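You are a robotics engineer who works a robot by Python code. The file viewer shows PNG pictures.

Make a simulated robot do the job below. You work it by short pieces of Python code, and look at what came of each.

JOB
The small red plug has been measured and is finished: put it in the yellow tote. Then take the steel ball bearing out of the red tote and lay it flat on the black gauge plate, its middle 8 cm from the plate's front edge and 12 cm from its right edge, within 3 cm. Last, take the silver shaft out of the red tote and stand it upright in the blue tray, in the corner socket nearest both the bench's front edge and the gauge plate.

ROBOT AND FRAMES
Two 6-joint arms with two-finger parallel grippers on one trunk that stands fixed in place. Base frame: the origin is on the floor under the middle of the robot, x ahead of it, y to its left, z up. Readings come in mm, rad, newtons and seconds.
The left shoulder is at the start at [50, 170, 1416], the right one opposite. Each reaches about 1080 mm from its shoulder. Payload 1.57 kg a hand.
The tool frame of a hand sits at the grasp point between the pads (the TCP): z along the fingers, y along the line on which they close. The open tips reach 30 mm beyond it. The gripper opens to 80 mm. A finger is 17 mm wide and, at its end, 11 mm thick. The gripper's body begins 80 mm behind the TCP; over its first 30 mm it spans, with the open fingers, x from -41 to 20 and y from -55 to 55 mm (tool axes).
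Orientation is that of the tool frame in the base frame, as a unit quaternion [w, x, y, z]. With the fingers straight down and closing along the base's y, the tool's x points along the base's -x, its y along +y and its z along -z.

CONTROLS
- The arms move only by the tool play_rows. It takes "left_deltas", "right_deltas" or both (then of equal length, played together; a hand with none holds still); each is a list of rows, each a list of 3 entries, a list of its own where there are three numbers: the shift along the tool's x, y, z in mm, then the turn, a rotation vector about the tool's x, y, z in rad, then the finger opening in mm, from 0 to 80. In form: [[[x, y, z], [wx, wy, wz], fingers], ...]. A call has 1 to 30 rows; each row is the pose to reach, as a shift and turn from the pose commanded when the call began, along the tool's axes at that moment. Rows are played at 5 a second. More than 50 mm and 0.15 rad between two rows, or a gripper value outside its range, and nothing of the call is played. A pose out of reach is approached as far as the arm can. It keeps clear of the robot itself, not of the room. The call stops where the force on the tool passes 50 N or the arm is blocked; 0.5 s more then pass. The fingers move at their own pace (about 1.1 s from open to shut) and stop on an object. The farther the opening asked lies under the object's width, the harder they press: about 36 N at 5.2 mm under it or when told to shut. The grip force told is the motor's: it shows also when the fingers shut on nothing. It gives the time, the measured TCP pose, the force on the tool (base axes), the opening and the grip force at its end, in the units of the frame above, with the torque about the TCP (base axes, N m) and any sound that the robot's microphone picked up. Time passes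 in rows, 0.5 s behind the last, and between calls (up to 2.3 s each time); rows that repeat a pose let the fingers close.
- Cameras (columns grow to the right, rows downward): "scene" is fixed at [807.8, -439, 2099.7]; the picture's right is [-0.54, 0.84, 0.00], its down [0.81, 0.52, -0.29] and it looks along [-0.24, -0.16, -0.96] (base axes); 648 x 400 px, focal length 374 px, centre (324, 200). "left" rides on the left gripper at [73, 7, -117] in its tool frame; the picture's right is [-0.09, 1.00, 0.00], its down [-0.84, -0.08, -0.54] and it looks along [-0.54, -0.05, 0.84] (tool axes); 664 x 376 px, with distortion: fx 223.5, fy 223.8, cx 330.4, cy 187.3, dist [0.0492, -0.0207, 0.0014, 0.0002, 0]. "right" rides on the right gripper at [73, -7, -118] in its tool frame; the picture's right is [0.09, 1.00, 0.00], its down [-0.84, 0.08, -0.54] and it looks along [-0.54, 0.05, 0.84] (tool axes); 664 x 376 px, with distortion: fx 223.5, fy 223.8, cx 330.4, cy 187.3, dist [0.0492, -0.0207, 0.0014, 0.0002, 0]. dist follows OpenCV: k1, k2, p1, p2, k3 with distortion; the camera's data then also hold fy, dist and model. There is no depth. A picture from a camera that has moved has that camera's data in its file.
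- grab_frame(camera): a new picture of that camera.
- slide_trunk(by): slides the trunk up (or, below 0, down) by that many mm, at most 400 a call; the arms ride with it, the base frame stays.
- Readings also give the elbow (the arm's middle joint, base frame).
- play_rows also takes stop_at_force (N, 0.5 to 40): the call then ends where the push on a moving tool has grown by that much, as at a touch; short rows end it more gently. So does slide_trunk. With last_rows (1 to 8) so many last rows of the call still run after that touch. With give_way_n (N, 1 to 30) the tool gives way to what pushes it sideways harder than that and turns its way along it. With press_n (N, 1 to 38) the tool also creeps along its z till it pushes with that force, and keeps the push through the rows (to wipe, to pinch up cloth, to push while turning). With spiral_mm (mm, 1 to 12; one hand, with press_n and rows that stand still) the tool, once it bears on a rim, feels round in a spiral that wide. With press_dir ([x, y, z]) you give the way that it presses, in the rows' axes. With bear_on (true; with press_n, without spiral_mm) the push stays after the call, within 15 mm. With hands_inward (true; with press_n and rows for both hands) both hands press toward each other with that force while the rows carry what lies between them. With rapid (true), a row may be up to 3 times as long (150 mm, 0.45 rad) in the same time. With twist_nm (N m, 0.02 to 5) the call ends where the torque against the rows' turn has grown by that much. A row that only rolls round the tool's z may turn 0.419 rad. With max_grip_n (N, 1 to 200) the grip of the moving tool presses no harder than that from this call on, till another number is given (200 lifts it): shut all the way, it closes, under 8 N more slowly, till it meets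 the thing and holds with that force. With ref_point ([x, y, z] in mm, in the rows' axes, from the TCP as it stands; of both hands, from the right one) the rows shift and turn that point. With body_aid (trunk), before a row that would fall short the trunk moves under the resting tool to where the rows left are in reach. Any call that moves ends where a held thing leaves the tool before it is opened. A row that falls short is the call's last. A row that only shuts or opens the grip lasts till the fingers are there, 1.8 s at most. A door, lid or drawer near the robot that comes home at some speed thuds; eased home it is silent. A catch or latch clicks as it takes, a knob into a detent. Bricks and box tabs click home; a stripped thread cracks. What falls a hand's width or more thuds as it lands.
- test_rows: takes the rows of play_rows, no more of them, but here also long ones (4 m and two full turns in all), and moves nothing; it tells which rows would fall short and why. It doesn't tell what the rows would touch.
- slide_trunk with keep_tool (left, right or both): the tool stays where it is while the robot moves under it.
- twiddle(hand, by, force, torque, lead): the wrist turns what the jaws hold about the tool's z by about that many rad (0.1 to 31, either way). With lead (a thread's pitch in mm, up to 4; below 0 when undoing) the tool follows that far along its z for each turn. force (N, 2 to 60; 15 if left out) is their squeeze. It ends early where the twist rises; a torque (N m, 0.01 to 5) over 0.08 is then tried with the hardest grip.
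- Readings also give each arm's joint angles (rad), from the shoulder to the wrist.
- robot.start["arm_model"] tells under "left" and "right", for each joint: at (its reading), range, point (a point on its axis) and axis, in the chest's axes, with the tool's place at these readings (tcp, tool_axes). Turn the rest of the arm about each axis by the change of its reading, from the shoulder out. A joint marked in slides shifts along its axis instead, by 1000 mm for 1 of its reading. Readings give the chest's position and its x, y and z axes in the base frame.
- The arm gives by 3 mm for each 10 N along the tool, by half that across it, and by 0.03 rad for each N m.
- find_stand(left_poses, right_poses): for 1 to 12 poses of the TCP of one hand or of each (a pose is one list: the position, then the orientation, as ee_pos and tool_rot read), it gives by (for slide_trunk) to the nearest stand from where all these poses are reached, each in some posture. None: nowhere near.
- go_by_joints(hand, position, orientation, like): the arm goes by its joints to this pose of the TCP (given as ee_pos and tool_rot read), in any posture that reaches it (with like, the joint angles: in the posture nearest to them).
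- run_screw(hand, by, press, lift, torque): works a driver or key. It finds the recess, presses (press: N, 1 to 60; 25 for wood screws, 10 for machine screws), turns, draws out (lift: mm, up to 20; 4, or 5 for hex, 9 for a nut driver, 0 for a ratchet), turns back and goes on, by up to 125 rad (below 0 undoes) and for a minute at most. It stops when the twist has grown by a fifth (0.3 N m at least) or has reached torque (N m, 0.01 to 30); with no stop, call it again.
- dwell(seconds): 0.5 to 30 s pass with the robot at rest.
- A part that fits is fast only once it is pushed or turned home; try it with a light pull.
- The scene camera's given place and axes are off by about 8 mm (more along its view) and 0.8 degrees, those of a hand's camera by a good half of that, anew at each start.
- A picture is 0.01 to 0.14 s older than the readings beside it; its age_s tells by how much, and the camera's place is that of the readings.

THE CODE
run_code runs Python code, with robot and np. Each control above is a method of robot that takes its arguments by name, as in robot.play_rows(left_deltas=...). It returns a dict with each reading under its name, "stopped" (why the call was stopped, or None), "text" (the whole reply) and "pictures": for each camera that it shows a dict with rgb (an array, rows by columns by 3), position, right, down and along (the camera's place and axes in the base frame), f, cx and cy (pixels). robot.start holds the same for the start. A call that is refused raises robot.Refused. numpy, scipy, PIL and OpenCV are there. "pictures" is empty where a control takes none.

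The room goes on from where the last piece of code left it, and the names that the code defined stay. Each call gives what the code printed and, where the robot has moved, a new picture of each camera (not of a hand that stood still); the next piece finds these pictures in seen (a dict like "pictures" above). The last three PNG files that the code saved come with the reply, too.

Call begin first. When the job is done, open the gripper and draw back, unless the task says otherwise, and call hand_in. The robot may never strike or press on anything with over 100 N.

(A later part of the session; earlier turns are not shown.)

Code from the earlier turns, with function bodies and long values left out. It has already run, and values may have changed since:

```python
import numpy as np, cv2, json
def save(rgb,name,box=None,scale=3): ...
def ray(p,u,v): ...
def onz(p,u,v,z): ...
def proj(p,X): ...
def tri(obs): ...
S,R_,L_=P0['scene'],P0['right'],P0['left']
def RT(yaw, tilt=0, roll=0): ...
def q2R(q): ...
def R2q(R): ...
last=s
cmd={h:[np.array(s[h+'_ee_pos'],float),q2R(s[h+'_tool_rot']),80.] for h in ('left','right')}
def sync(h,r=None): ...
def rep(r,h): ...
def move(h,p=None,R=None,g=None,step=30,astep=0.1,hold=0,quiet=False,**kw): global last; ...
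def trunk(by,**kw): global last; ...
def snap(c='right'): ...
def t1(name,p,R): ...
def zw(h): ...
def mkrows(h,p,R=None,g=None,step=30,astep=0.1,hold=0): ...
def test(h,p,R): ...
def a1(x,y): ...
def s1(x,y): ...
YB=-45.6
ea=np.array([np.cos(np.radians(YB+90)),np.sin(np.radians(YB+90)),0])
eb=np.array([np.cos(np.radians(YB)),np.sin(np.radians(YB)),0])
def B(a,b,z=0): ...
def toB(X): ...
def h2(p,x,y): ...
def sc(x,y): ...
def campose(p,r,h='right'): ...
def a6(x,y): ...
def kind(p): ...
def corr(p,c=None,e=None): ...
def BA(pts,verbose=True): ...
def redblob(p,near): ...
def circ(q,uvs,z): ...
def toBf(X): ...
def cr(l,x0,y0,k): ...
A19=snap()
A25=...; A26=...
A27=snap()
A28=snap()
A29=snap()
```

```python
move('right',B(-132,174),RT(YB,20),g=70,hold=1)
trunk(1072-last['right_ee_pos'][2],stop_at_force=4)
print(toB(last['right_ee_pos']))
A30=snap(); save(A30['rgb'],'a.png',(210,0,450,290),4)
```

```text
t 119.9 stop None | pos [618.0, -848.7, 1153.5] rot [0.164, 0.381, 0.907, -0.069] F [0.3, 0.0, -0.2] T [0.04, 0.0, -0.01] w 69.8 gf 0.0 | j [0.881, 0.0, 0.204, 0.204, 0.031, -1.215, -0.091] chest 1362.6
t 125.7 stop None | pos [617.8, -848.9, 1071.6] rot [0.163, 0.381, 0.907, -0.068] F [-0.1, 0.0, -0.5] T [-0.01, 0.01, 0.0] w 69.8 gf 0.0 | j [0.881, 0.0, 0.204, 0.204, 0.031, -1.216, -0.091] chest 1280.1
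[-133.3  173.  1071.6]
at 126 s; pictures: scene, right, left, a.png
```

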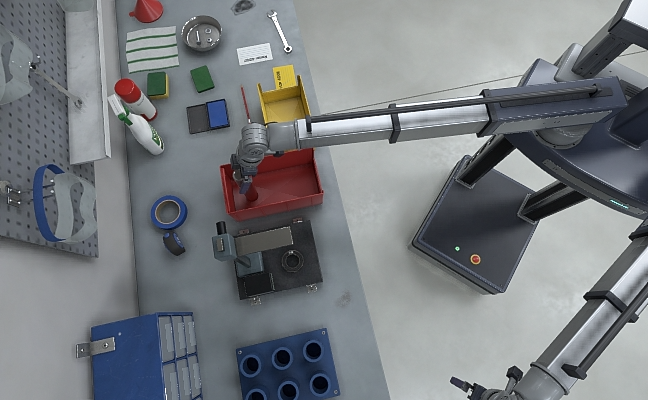

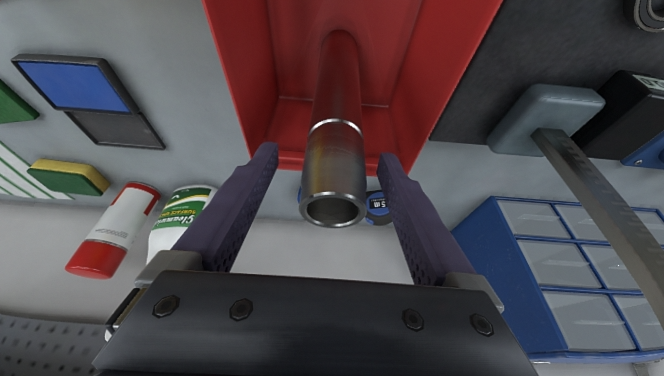

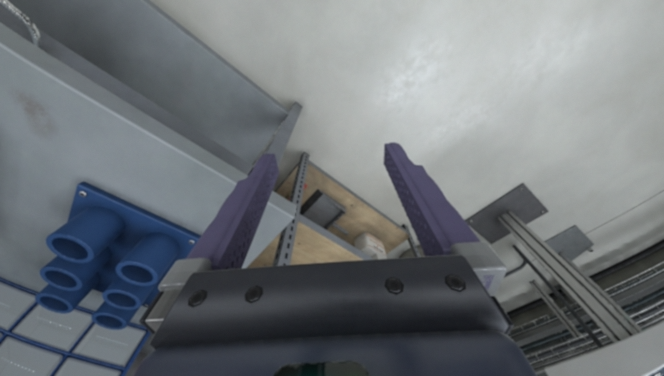

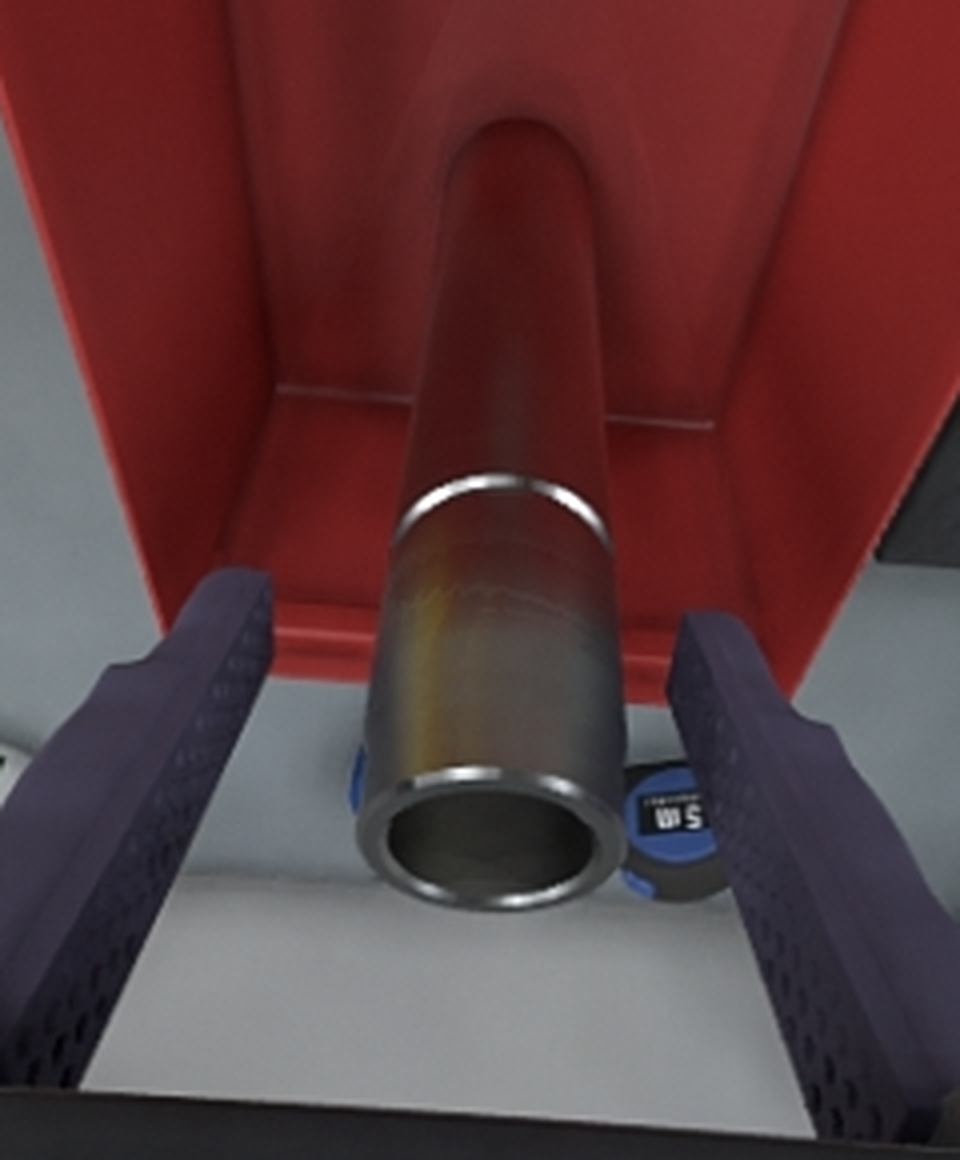

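```python
for z in (1092,1095):
    c,D,e=circ(corr(A30),cr([(357,826),(629,848),(485,766),(498,911)],210,0,4),z);print(c,D,e)
tb=toB(last['right_ee_pos']);print(tb)
move('right',cmd['right'][0]+ea*(c[0]-tb[0]),g=50,hold=3)
print(toB(last['right_ee_pos']))
A31=snap(); save(A31['rgb'],'a.png',(210,0,450,290),4)
```

```text
[-130.2  182.3] 40.3 [-0.2 -0.2  0.2  0.1]
[-130.6  177.3] 38.6 [-0.2 -0.2  0.2  0.1]
[-133.3  173.  1071.6]
t 126.8 stop None | pos [619.8, -846.5, 1071.1] rot [0.161, 0.382, 0.907, -0.068] F [-0.3, -0.8, 0.8] T [-0.03, -0.01, -0.03] w 50.0 gf 0.1 | j [0.878, 0.0, 0.204, 0.204, 0.03, -1.22, -0.086] chest 1280.1
[-130.2  172.7 1071.1]
at 127 s; pictures: scene, right, a.png
```

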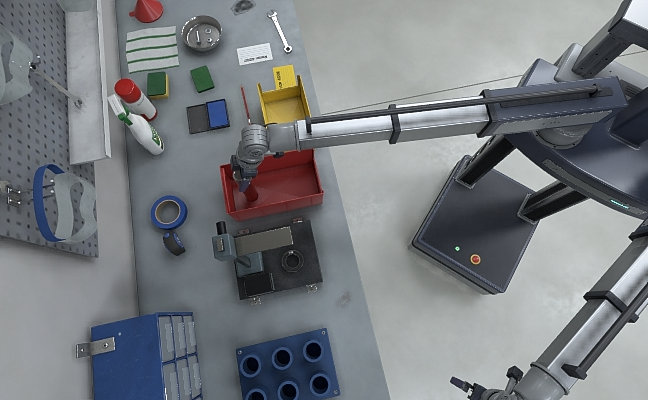

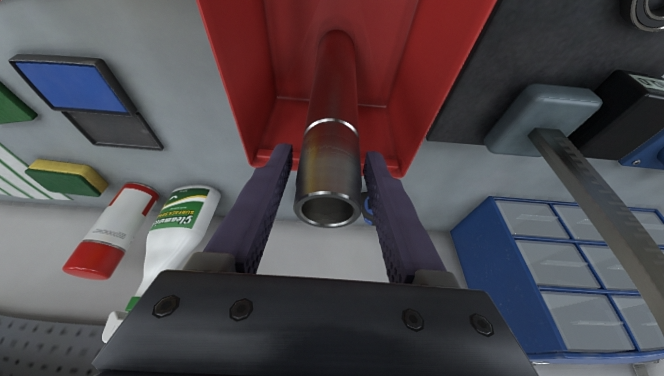

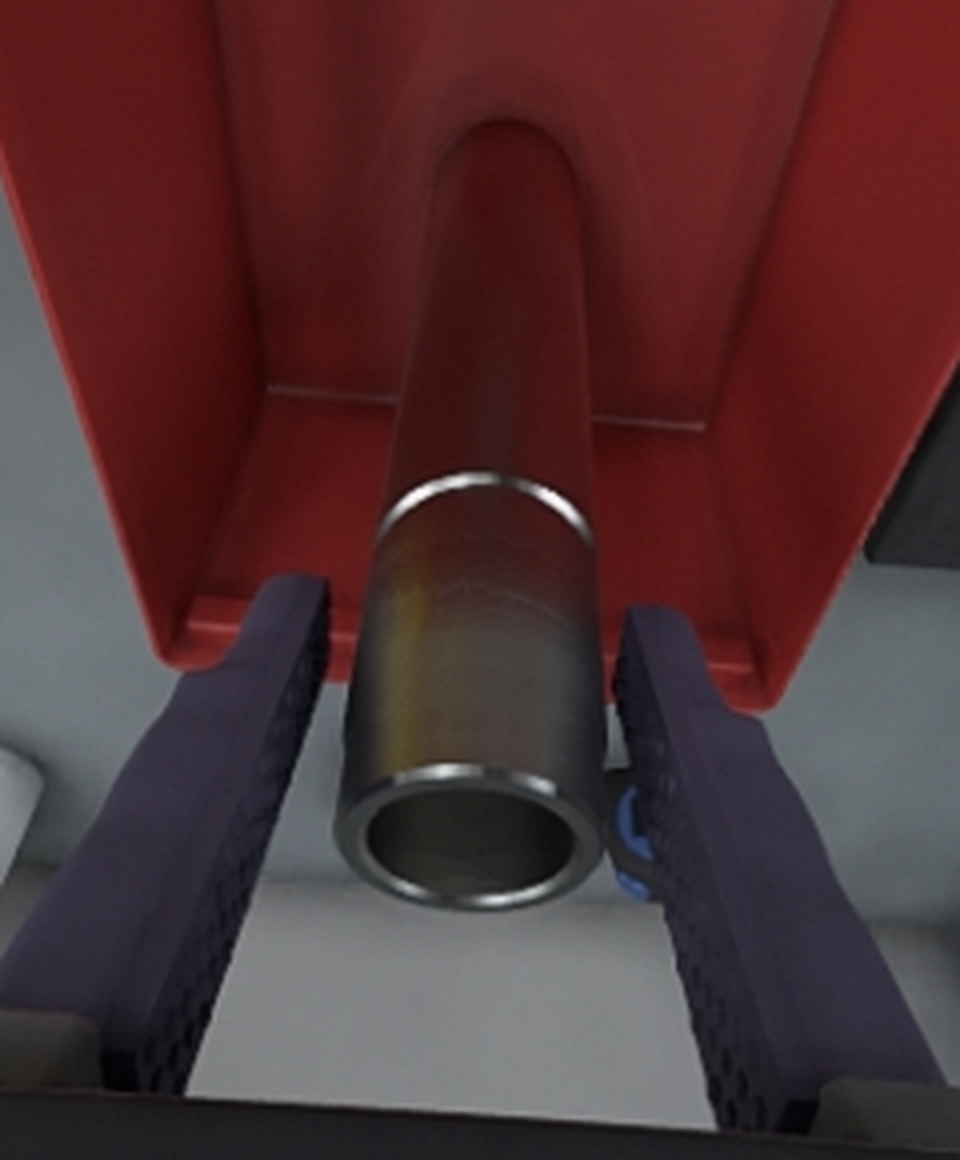

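```python
move('right',cmd['right'][0]+ea*0.8+eb*2,hold=1)
move('right',g=0,hold=3,max_grip_n=60)
grip_s=last;print(toB(last['right_ee_pos']))
A32=snap()
trunk(25)
r=robot.dwell(seconds=1);rep(r,'right')
A33=snap()
save(np.hstack([A32['rgb'][0:280,240:420],A33['rgb'][0:280,240:420]]),'a.png',None,4)
```

```text
t 127.4 stop None | pos [621.7, -848.3, 1071.7] rot [0.161, 0.382, 0.907, -0.068] F [0.1, -0.6, 0.2] T [0.0, 0.04, 0.01] w 50.0 gf 0.0 | j [0.876, 0.0, 0.204, 0.204, 0.03, -1.22, -0.086] chest 1280.1
t 128.8 stop None | pos [621.7, -848.3, 1071.6] rot [0.161, 0.382, 0.907, -0.069] F [1.2, -0.2, -0.5] T [-0.05, -0.03, 0.0] w 39.8 gf 36.4 | j [0.876, 0.0, 0.204, 0.204, 0.03, -1.218, -0.086] chest 1280.1
[-130.1  175.3 1071.6]
t 129.9 stop None | pos [621.8, -847.7, 1097.6] rot [0.161, 0.382, 0.907, -0.069] F [0.3, 0.2, -10.5] T [-0.01, 0.03, -0.01] w 39.8 gf 36.4 | j [0.876, 0.0, 0.204, 0.204, 0.03, -1.218, -0.086] chest 1306.2
t 130.9 stop None | pos [621.6, -847.8, 1097.8] rot [0.161, 0.382, 0.907, -0.069] F [-0.2, 0.4, -10.4] T [0.05, 0.05, 0.05] w 39.8 gf 35.8 | j [0.876, 0.0, 0.204, 0.204, 0.03, -1.218, -0.086] chest 1306.2
at 131 s; pictures: scene, right, left, a.png
```

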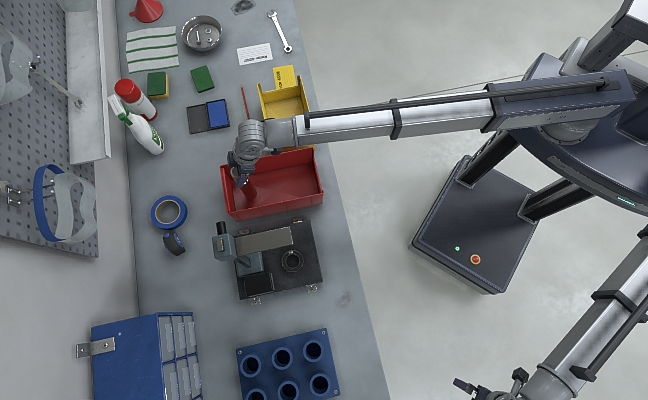

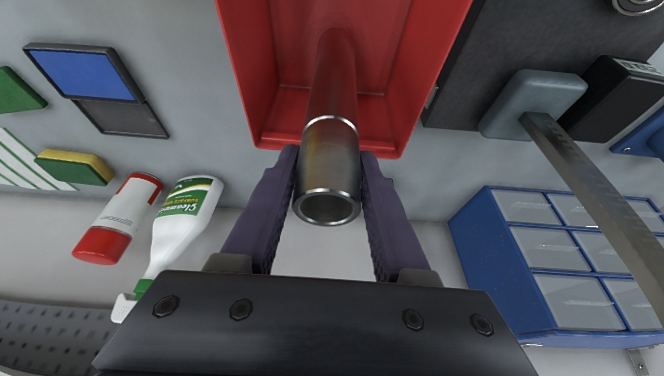

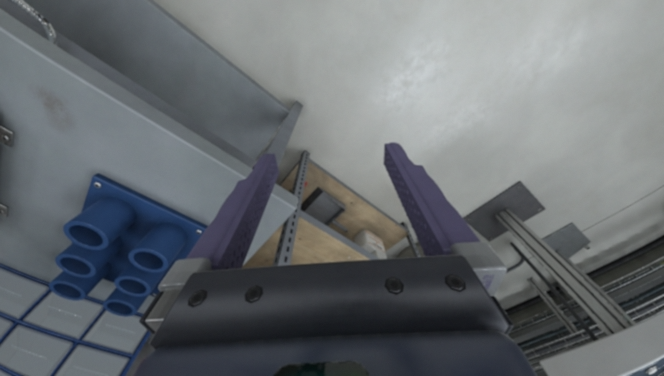

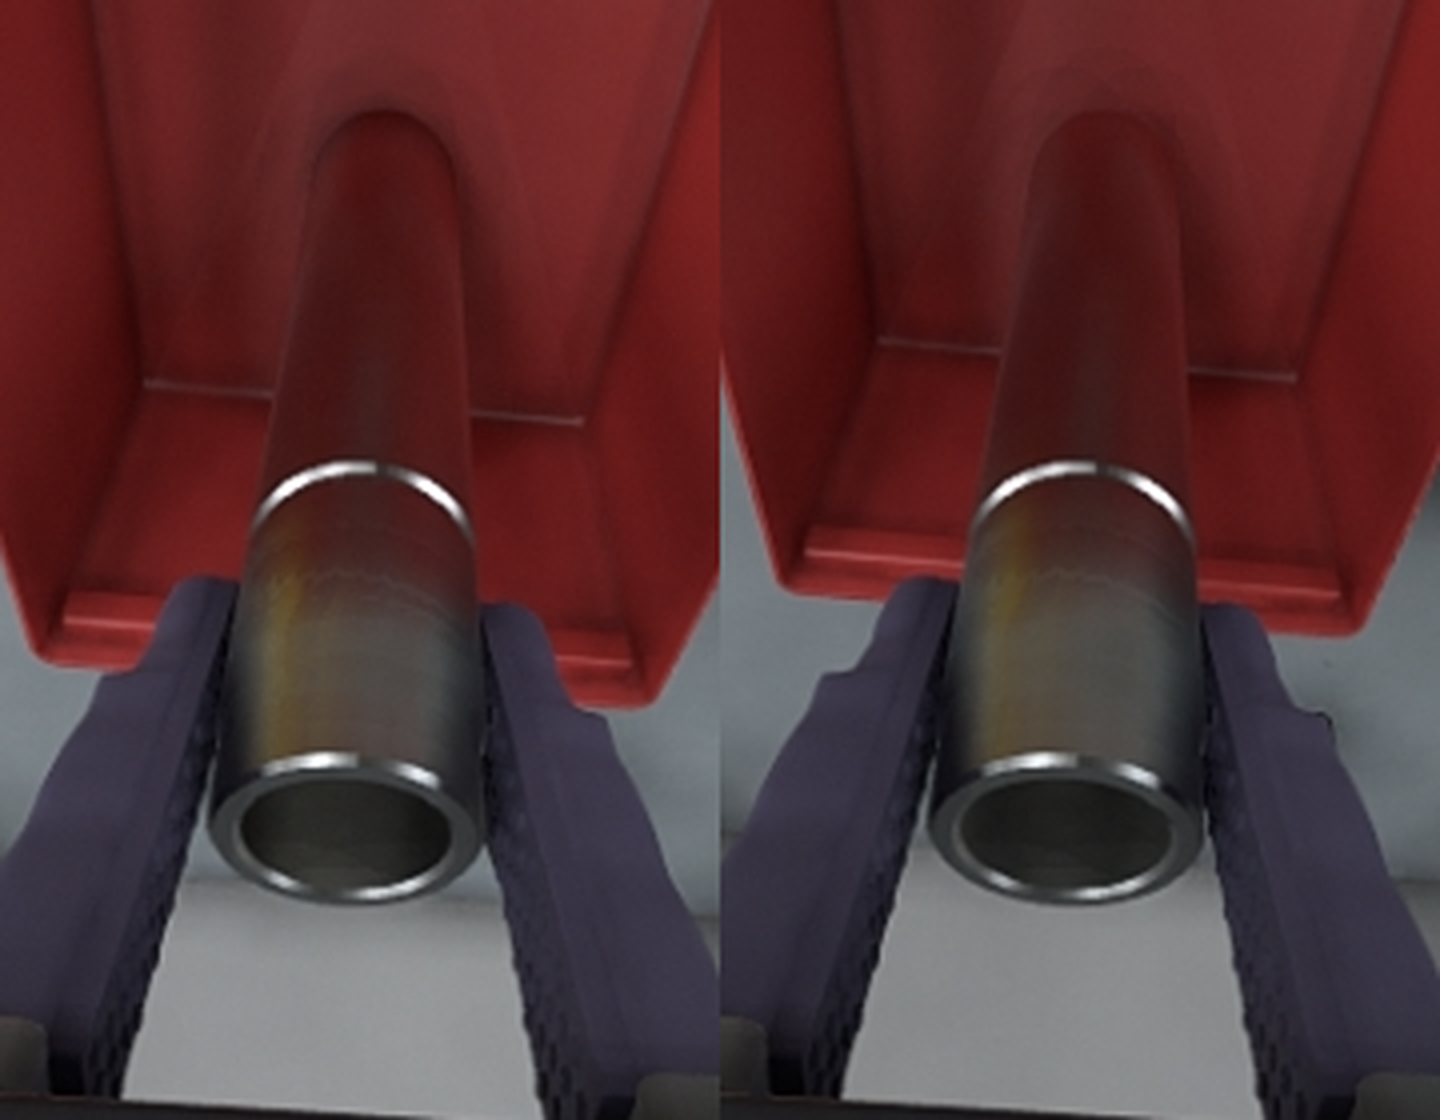

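```python
trunk(125)
move('right',B(-130,-35),step=18)
A34=snap()
print(last['right_grip_width'],last['right_ft_force'])
move('right',B(383,-35),step=20)
move('right',B(383,66),step=15,hold=2)
A35=snap()
save(np.hstack([A34['rgb'][0:280,240:420],A35['rgb'][0:280,240:420]]),'a.png',None,4)
```

```text
t 132.9 stop None | pos [622.2, -848.2, 1221.8] rot [0.161, 0.382, 0.907, -0.069] F [0.7, -0.2, -10.4] T [0.02, -0.01, -0.03] w 39.8 gf 36.1 | j [0.876, 0.0, 0.204, 0.204, 0.03, -1.216, -0.086] chest 1430.2
t 135.7 stop None | pos [474.5, -698.2, 1224.6] rot [0.163, 0.382, 0.907, -0.067] F [0.3, 0.3, -10.4] T [0.0, 0.0, 0.0] w 39.8 gf 35.6 | j [0.906, 0.0, 0.099, 0.099, 0.042, -1.216, -0.117] chest 1430.5
39.8 [0.3, 0.3, -10.4]
t 141.5 stop None | pos [840.7, -338.7, 1222.5] rot [0.162, 0.381, 0.908, -0.068] F [-0.5, -0.6, -10.0] T [-0.04, 0.04, 0.0] w 39.8 gf 35.8 | j [0.152, 0.0, 0.173, 0.173, -0.22, -1.288, 0.675] chest 1431.1
t 143.6 stop None | pos [912.5, -410.8, 1223.0] rot [0.165, 0.382, 0.907, -0.069] F [0.5, 0.4, -9.3] T [0.03, 0.0, 0.0] w 39.8 gf 35.8 | j [0.223, 0.0, 0.213, 0.213, -0.202, -1.269, 0.604] chest 1431.1
at 144 s; pictures: scene, right, left, a.png
```

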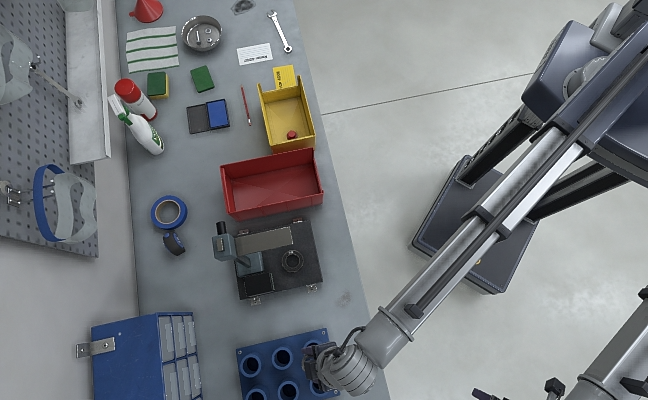

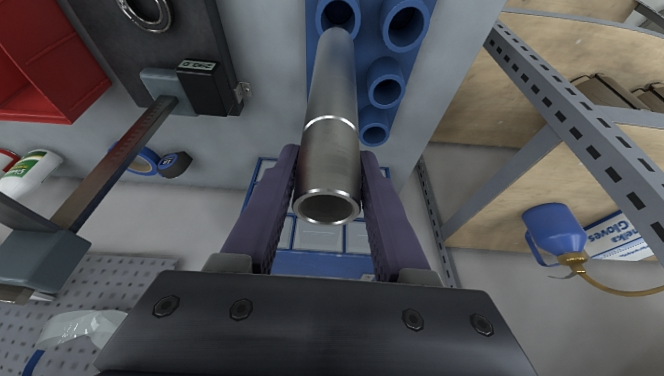

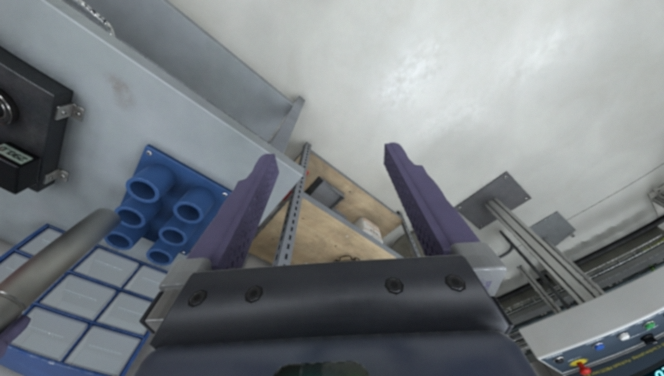

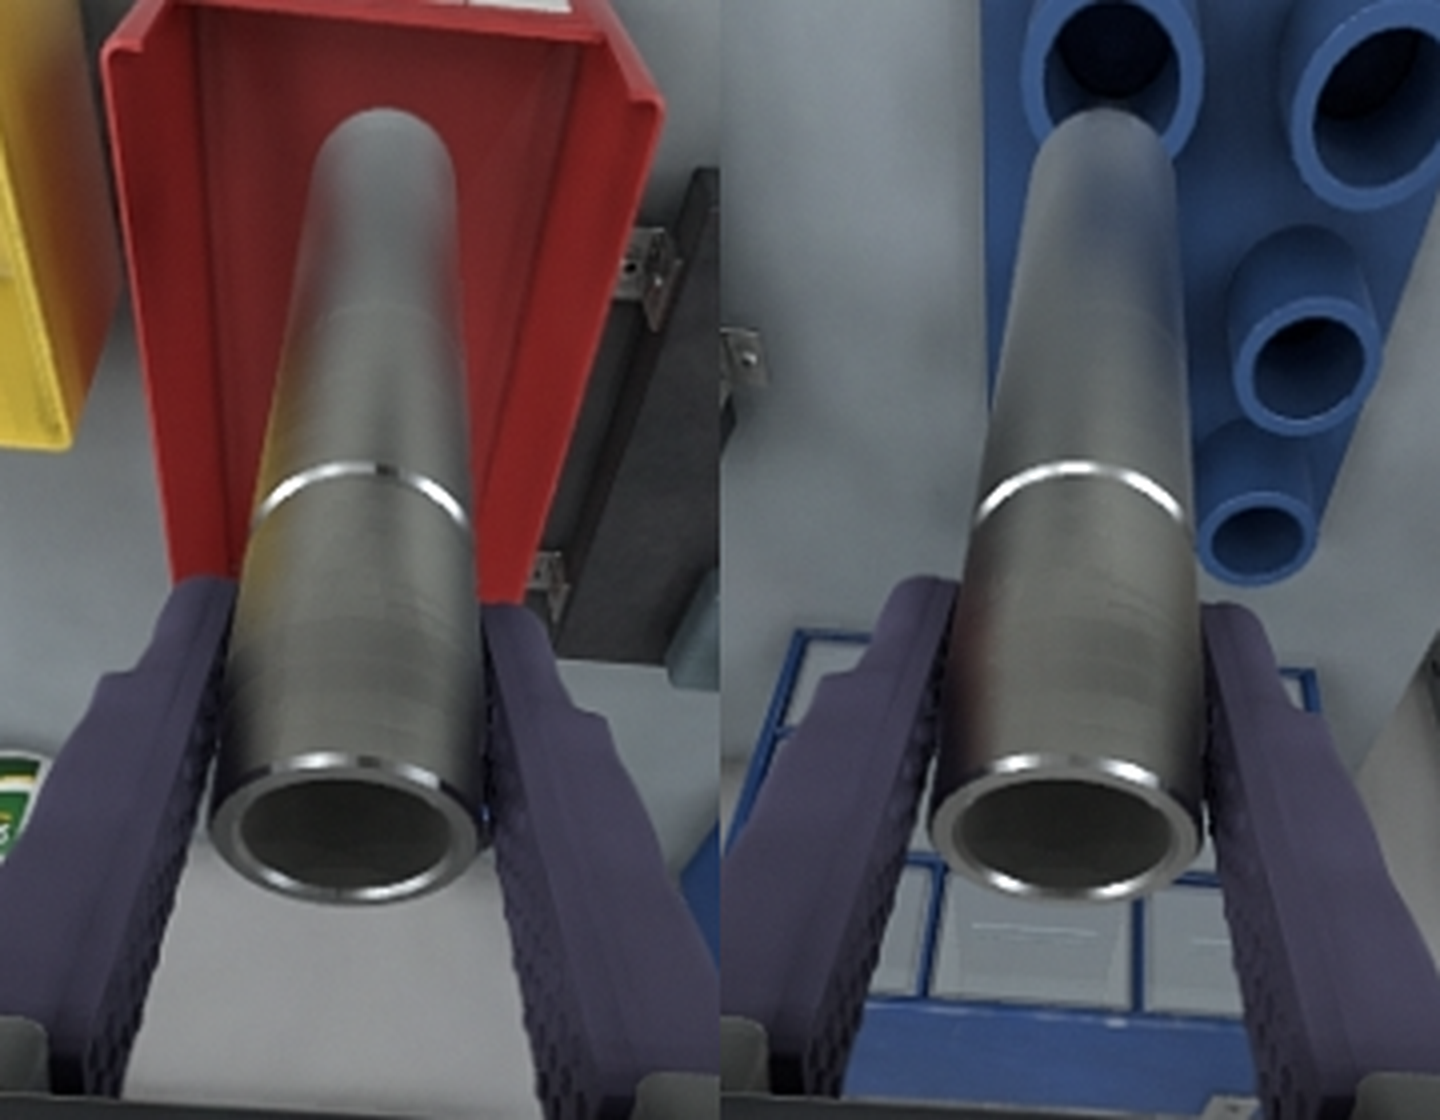

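```python
trunk(1153-last['right_ee_pos'][2],stop_at_force=4)
print(toB(last['right_ee_pos']))
A36=snap(); save(A36['rgb'],'a.png',(295,0,377,82),12)
```

```text
t 148.6 stop None | pos [912.6, -410.2, 1152.8] rot [0.163, 0.382, 0.907, -0.069] F [-0.8, 1.1, -9.9] T [0.0, -0.01, 0.01] w 39.8 gf 35.9 | j [0.225, 0.0, 0.213, 0.213, -0.201, -1.271, 0.602] chest 1361.9
[ 384.2   65.8 1152.8]
at 149 s; pictures: scene, right, left, a.png
```

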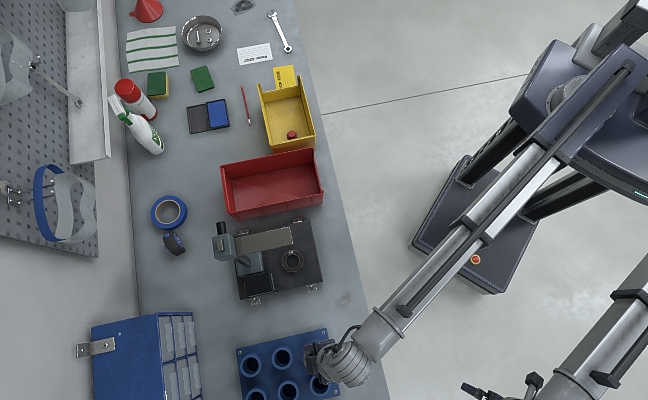

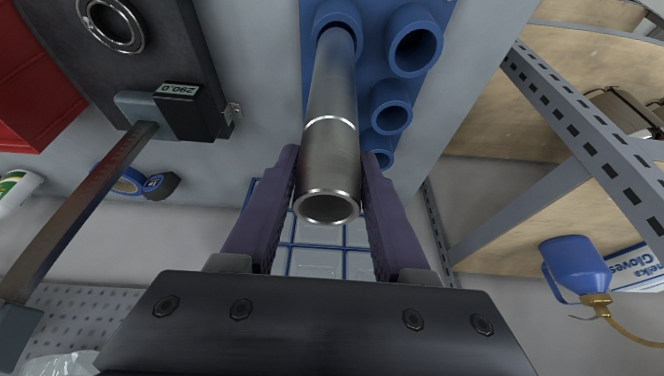

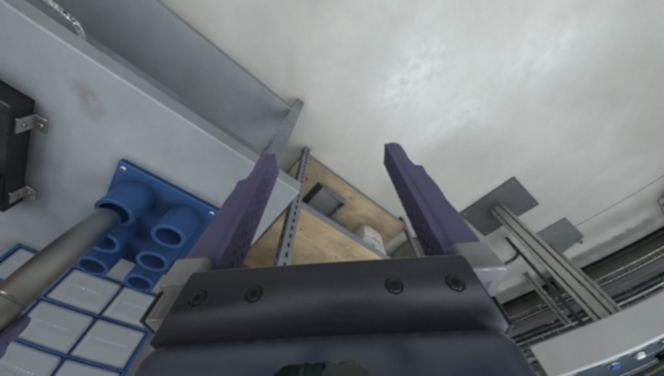

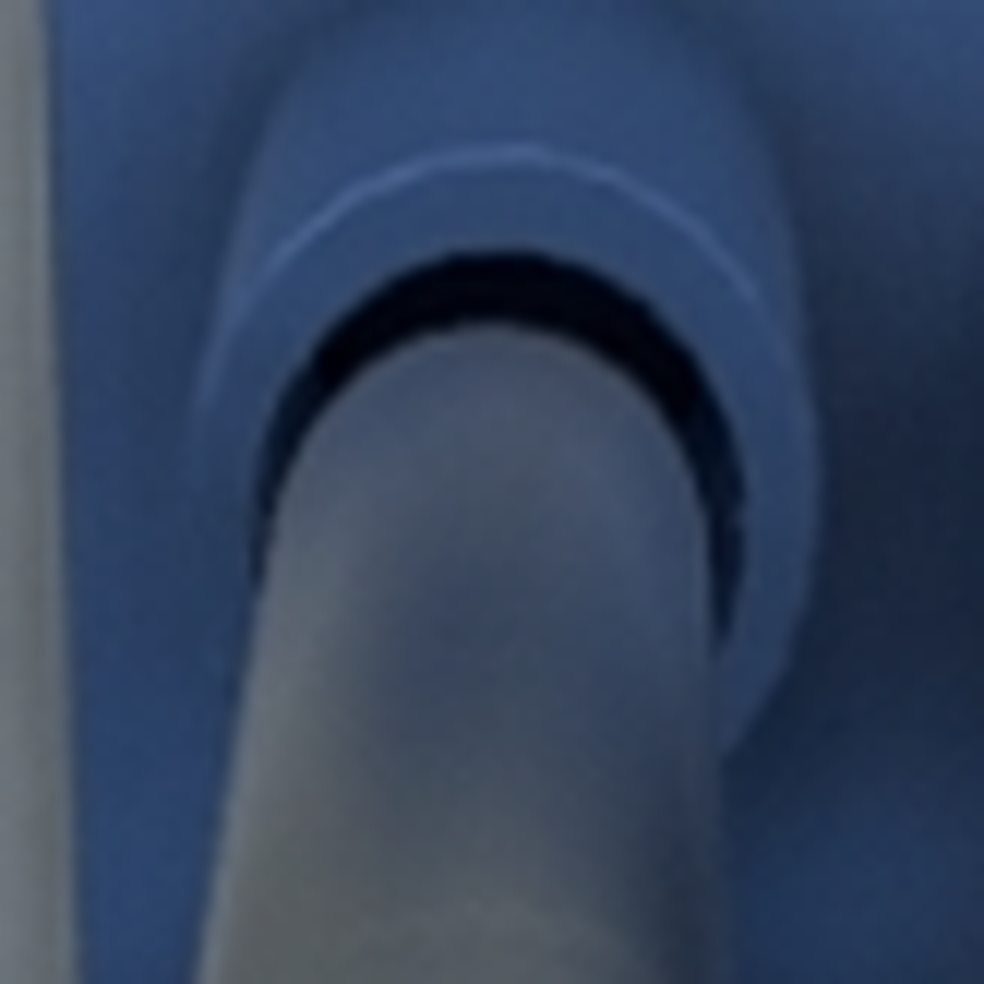

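```python
q=corr(A36);zf=last['right_ee_pos'][2]-189.6
cs=circ(q,cr([(249,510),(268,425),(320,337),(400,273),(495,248),(600,272),(680,338),(730,430),(746,530),(728,640)],295,0,12),956);print('socket',cs)
cf=circ(q,cr([(274,520),(300,450),(340,390),(410,340),(492,321),(580,342),(650,397),(690,470),(708,545)],295,0,12),zf);print('foot',cf,zf)
```

```text
socket (array([383.3,  69.4]), np.float64(46.9), array([ 0. , -0. , -0.1, -0. ,  0.1,  0.1, -0. , -0.1, -0.1,  0.1]))
foot (array([382.8,  69.1]), np.float64(40.4), array([ 0.1, -0.1, -0. , -0.1,  0.1,  0.1,  0.1, -0.1,  0. ])) 963.1999999999999
at 149 s; pictures: none, as the robot has not moved
```

```python
trunk(1066-last['right_ee_pos'][2],stop_at_force=6)
print(toB(last['right_ee_pos']),'foot z',last['right_ee_pos'][2]-189.6)
r=robot.dwell(seconds=0.8);rep(r,'right');last=r
```

```text
t 153.7 stop the force on the tool changed by as much as was asked; the commanded pose is now the measured one | pos [913.0, -410.4, 1080.9] rot [0.163, 0.382, 0.907, -0.069] F [0.5, 0.1, -10.3] T [0.01, -0.02, 0.01] w 39.8 gf 36.6 | j [0.225, 0.0, 0.213, 0.213, -0.201, -1.272, 0.602] chest 1288.2
[ 384.4   66.3 1080.9] foot z 891.3000000000001
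t 154.5 stop None | pos [911.8, -410.7, 1081.3] rot [0.164, 0.382, 0.907, -0.07] F [0.4, 0.6, -9.9] T [0.05, 0.07, 0.01] w 39.7 gf 36.4 | j [0.225, 0.0, 0.213, 0.213, -0.201, -1.271, 0.602] chest 1288.3
at 154 s; pictures: scene, right, left
```

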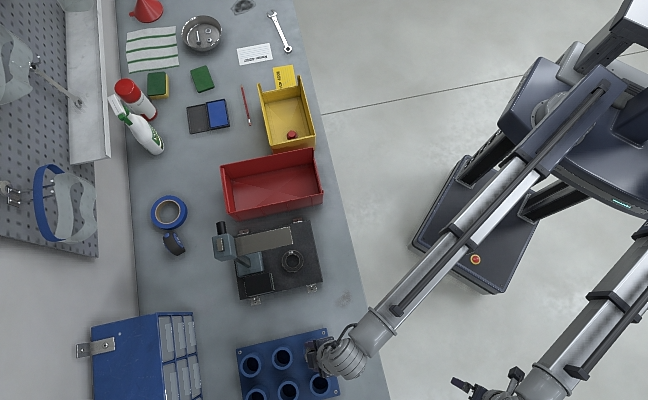

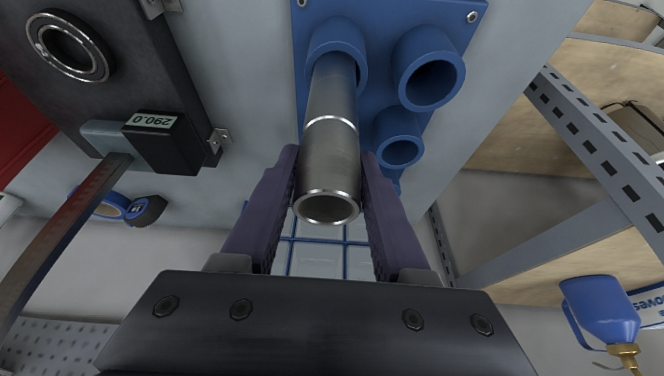

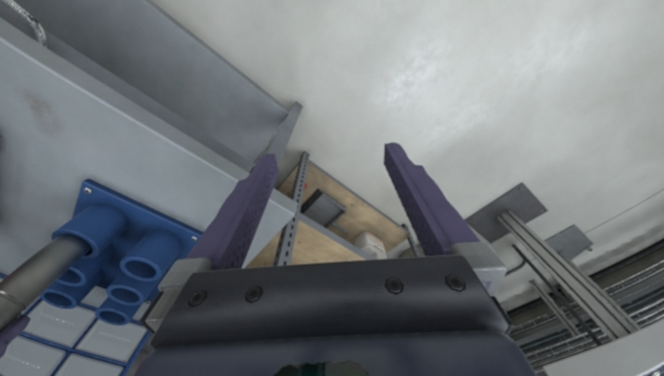

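```python
for i in range(5):
    trunk(-1.0)
    r=robot.dwell(seconds=0.5);last=r;print(r['right_ee_pos'],r['right_ft_force'])
    if r['right_ft_force'][2]>-5: break
```

```text
t 155.1 stop None | pos [913.8, -411.5, 1081.0] rot [0.164, 0.382, 0.907, -0.069] F [0.6, 0.0, -9.2] T [0.01, 0.01, 0.01] w 39.7 gf 36.1 | j [0.225, 0.0, 0.213, 0.213, -0.199, -1.271, 0.602] chest 1288.3
[913.7, -411.4, 1081.0] [0.7, 0.8, -9.1]
t 156.2 stop None | pos [913.7, -411.7, 1080.8] rot [0.162, 0.382, 0.908, -0.068] F [0.3, 0.0, -10.1] T [0.0, -0.02, 0.0] w 39.7 gf 35.6 | j [0.225, 0.0, 0.215, 0.215, -0.197, -1.274, 0.6] chest 1288.3
[913.6, -411.8, 1080.7] [-0.3, 0.7, -10.7]
t 157.8 stop None | pos [913.6, -411.9, 1080.6] rot [0.16, 0.382, 0.907, -0.067] F [-0.1, -0.4, -9.8] T [0.01, -0.01, 0.02] w 39.7 gf 35.6 | j [0.227, 0.0, 0.215, 0.215, -0.197, -1.276, 0.6] chest 1288.3
[913.6, -411.9, 1080.6] [0.1, -0.4, -10.3]
t 158.9 stop None | pos [910.1, -410.2, 1079.3] rot [0.167, 0.381, 0.907, -0.07] F [2.0, -1.2, 8.2] T [0.02, -0.08, 0.03] w 39.9 gf 35.5 | j [0.225, 0.0, 0.213, 0.213, -0.202, -1.267, 0.602] chest 1286.1
[910.4, -410.2, 1079.2] [1.5, -0.6, 13.5]
at 159 s; pictures: scene
```

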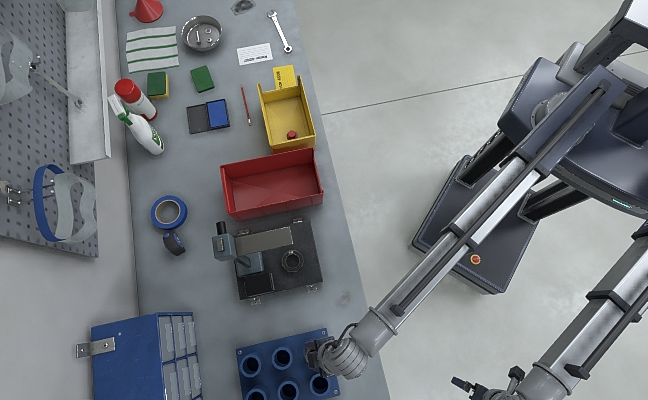

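```python
move('right',g=80,hold=4)
A37=snap()
trunk(100)
move('right',B(384,-20),step=20,hold=1)
A38=snap()
save(np.hstack([A37['rgb'][0:280,240:420],A38['rgb'][0:280,240:420]]),'a.png',None,4)
```

```text
t 162.3 stop None | pos [913.4, -412.1, 1077.1] rot [0.163, 0.382, 0.907, -0.068] F [0.1, -0.5, -1.3] T [0.0, -0.01, -0.02] w 79.5 gf 0.0 | j [0.227, 0.0, 0.215, 0.215, -0.195, -1.272, 0.599] chest 1283.4
t 164.1 stop None | pos [912.4, -413.2, 1175.9] rot [0.163, 0.382, 0.907, -0.068] F [0.5, 0.1, -0.3] T [0.02, -0.02, 0.04] w 79.5 gf 0.1 | j [0.227, 0.0, 0.215, 0.215, -0.195, -1.272, 0.599] chest 1384.1
t 165.4 stop None | pos [850.7, -347.0, 1177.6] rot [0.164, 0.382, 0.907, -0.069] F [0.5, 0.5, -0.7] T [0.0, 0.01, 0.01] w 79.5 gf 0.0 | j [0.162, 0.0, 0.178, 0.178, -0.216, -1.283, 0.667] chest 1384.2
at 165 s; pictures: scene, right, left, a.png
```

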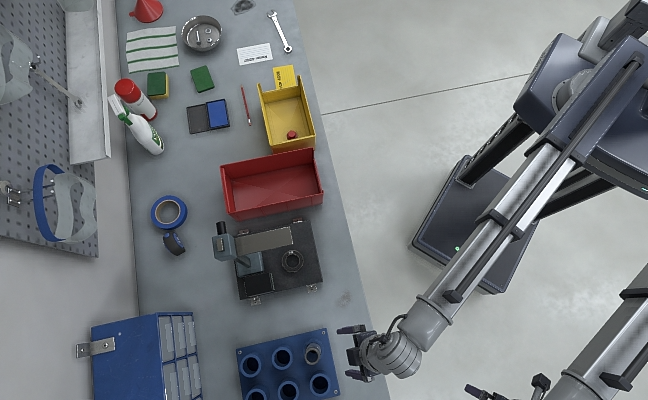

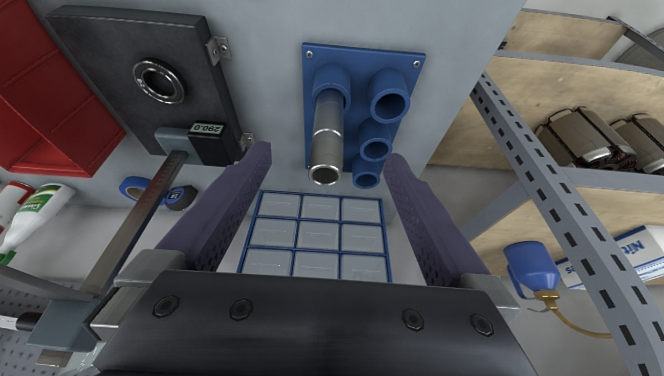

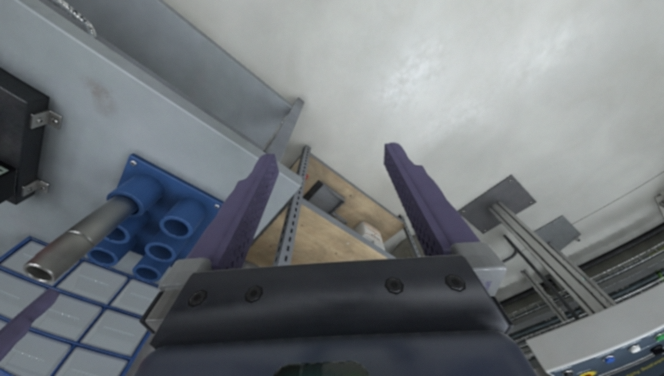

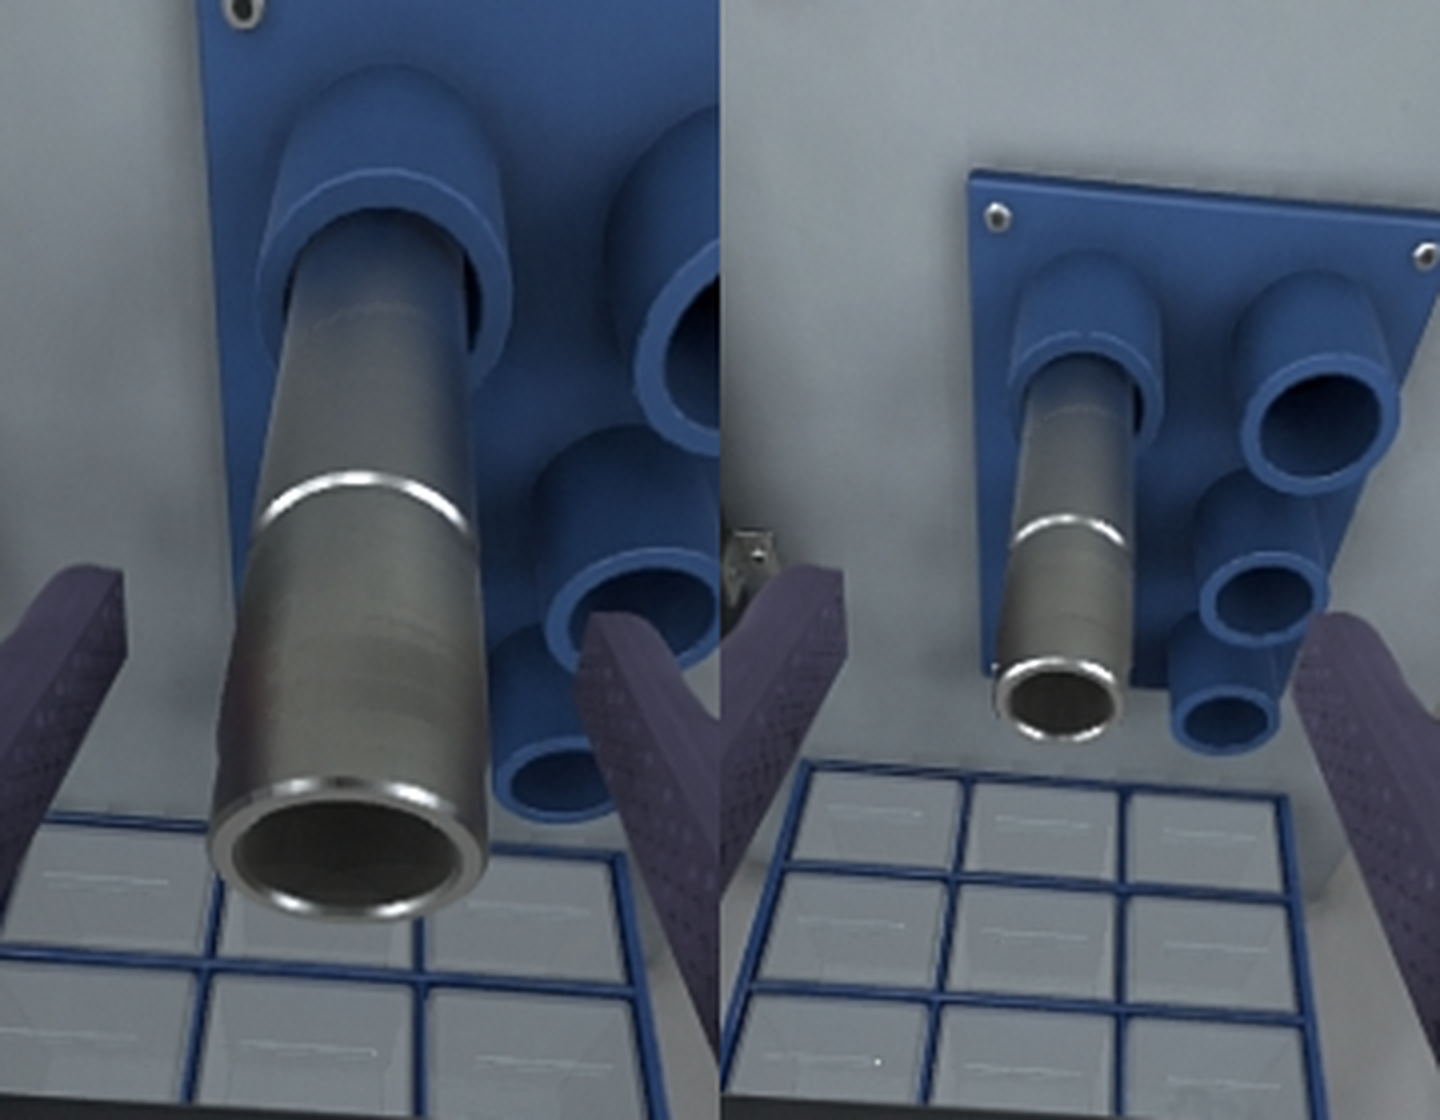

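```python
move('right',B(300,-150),step=25)
move('right',B(55,-170),step=30,hold=1)
r=robot.dwell(seconds=2);last=r
F1=snap();SF=snap('scene')
save(F1['rgb'],'a.png',None,2)
save(np.hstack([S['rgb'][0:400,80:400],SF['rgb'][0:400,80:400]]),'b.png',None,2.4)
qs=corr(SF);print('shaft top',toB(onz(qs,312.5,354.5,1103)))
```

```text
t 167.3 stop None | pos [699.8, -313.8, 1178.0] rot [0.162, 0.382, 0.907, -0.068] F [0.2, 0.5, -0.7] T [0.0, 0.02, -0.01] w 79.5 gf 0.0 | j [0.148, 0.0, 0.101, 0.101, -0.218, -1.288, 0.679] chest 1384.3
t 169.5 stop None | pos [511.4, -470.9, 1178.1] rot [0.164, 0.381, 0.907, -0.066] F [0.0, 0.0, -0.8] T [0.01, -0.05, -0.02] w 79.5 gf 0.0 | j [0.546, 0.0, 0.037, 0.037, -0.087, -1.225, 0.265] chest 1385.2
shaft top [ 380.8   62.  1103. ]
at 172 s; pictures: scene, right, a.png, b.png
```

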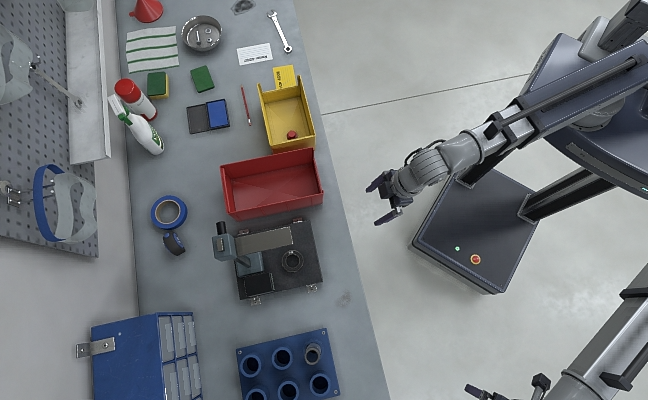

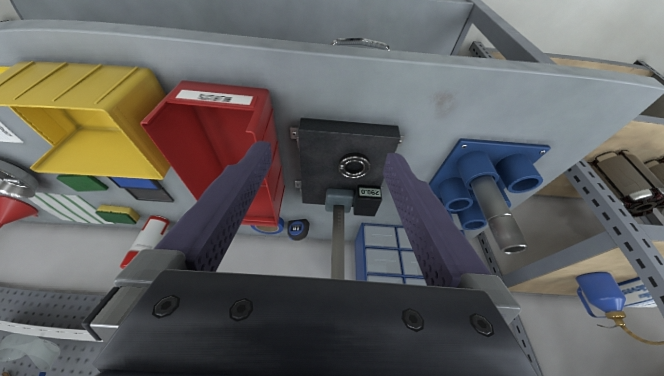

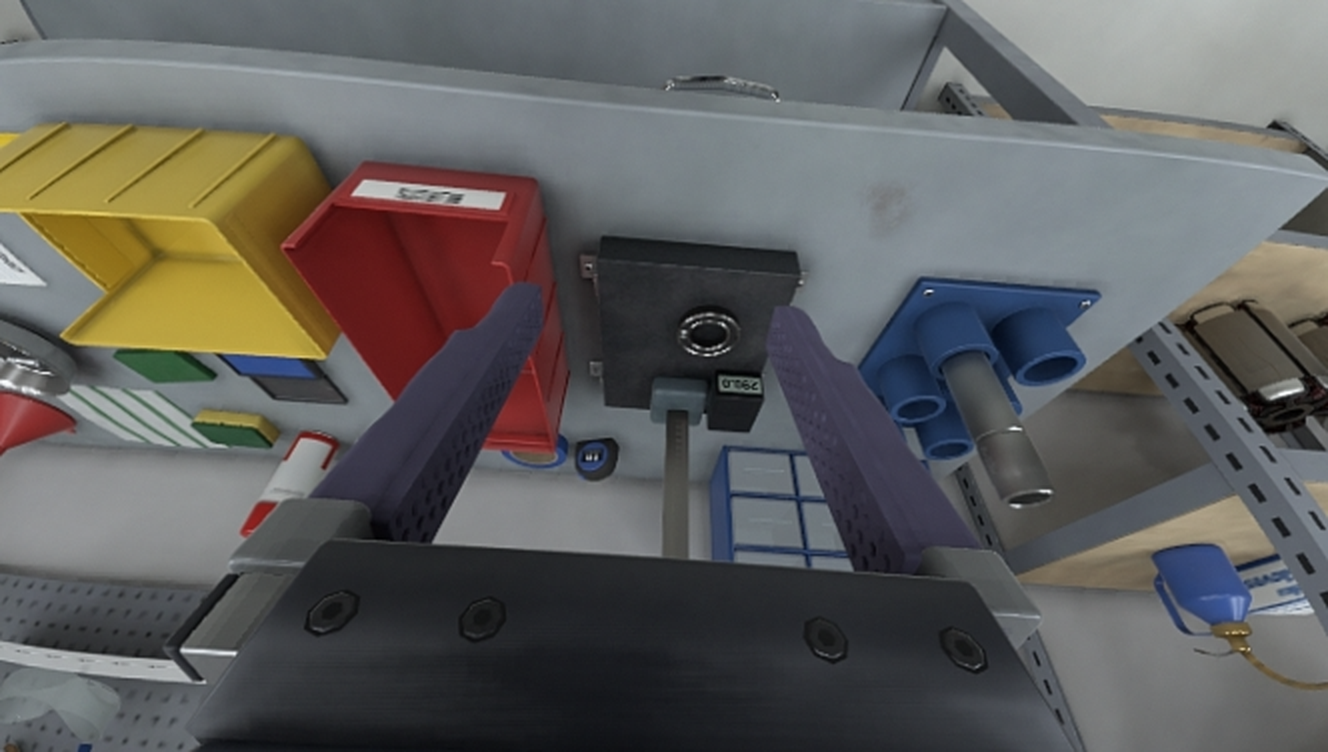

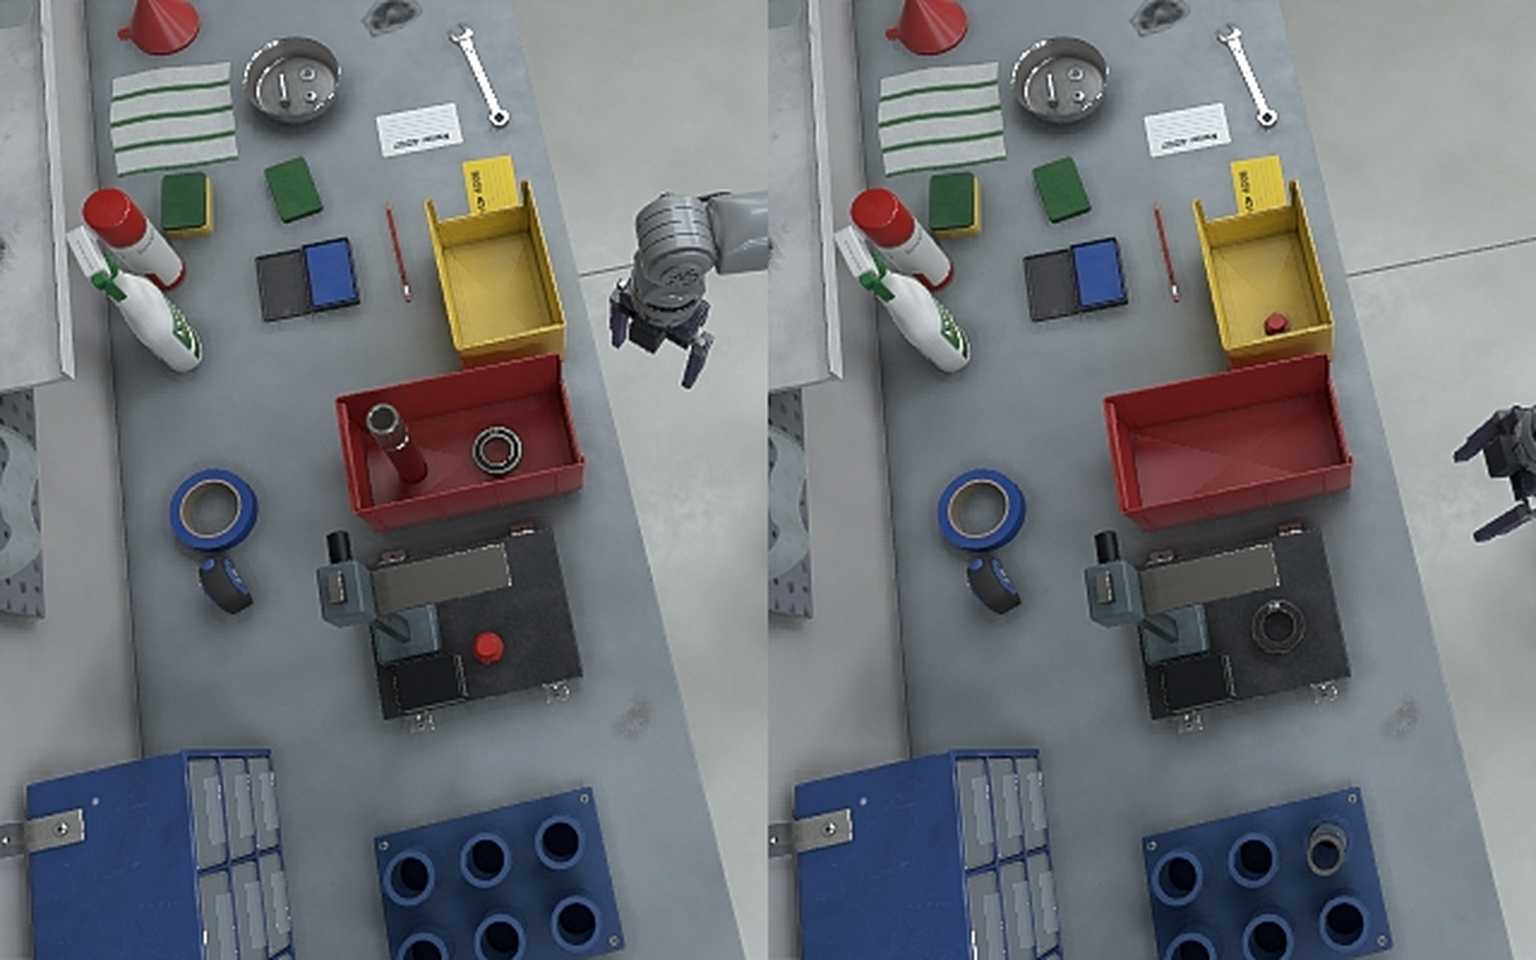

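Request:
hand_in()

```text
Handed in.
```

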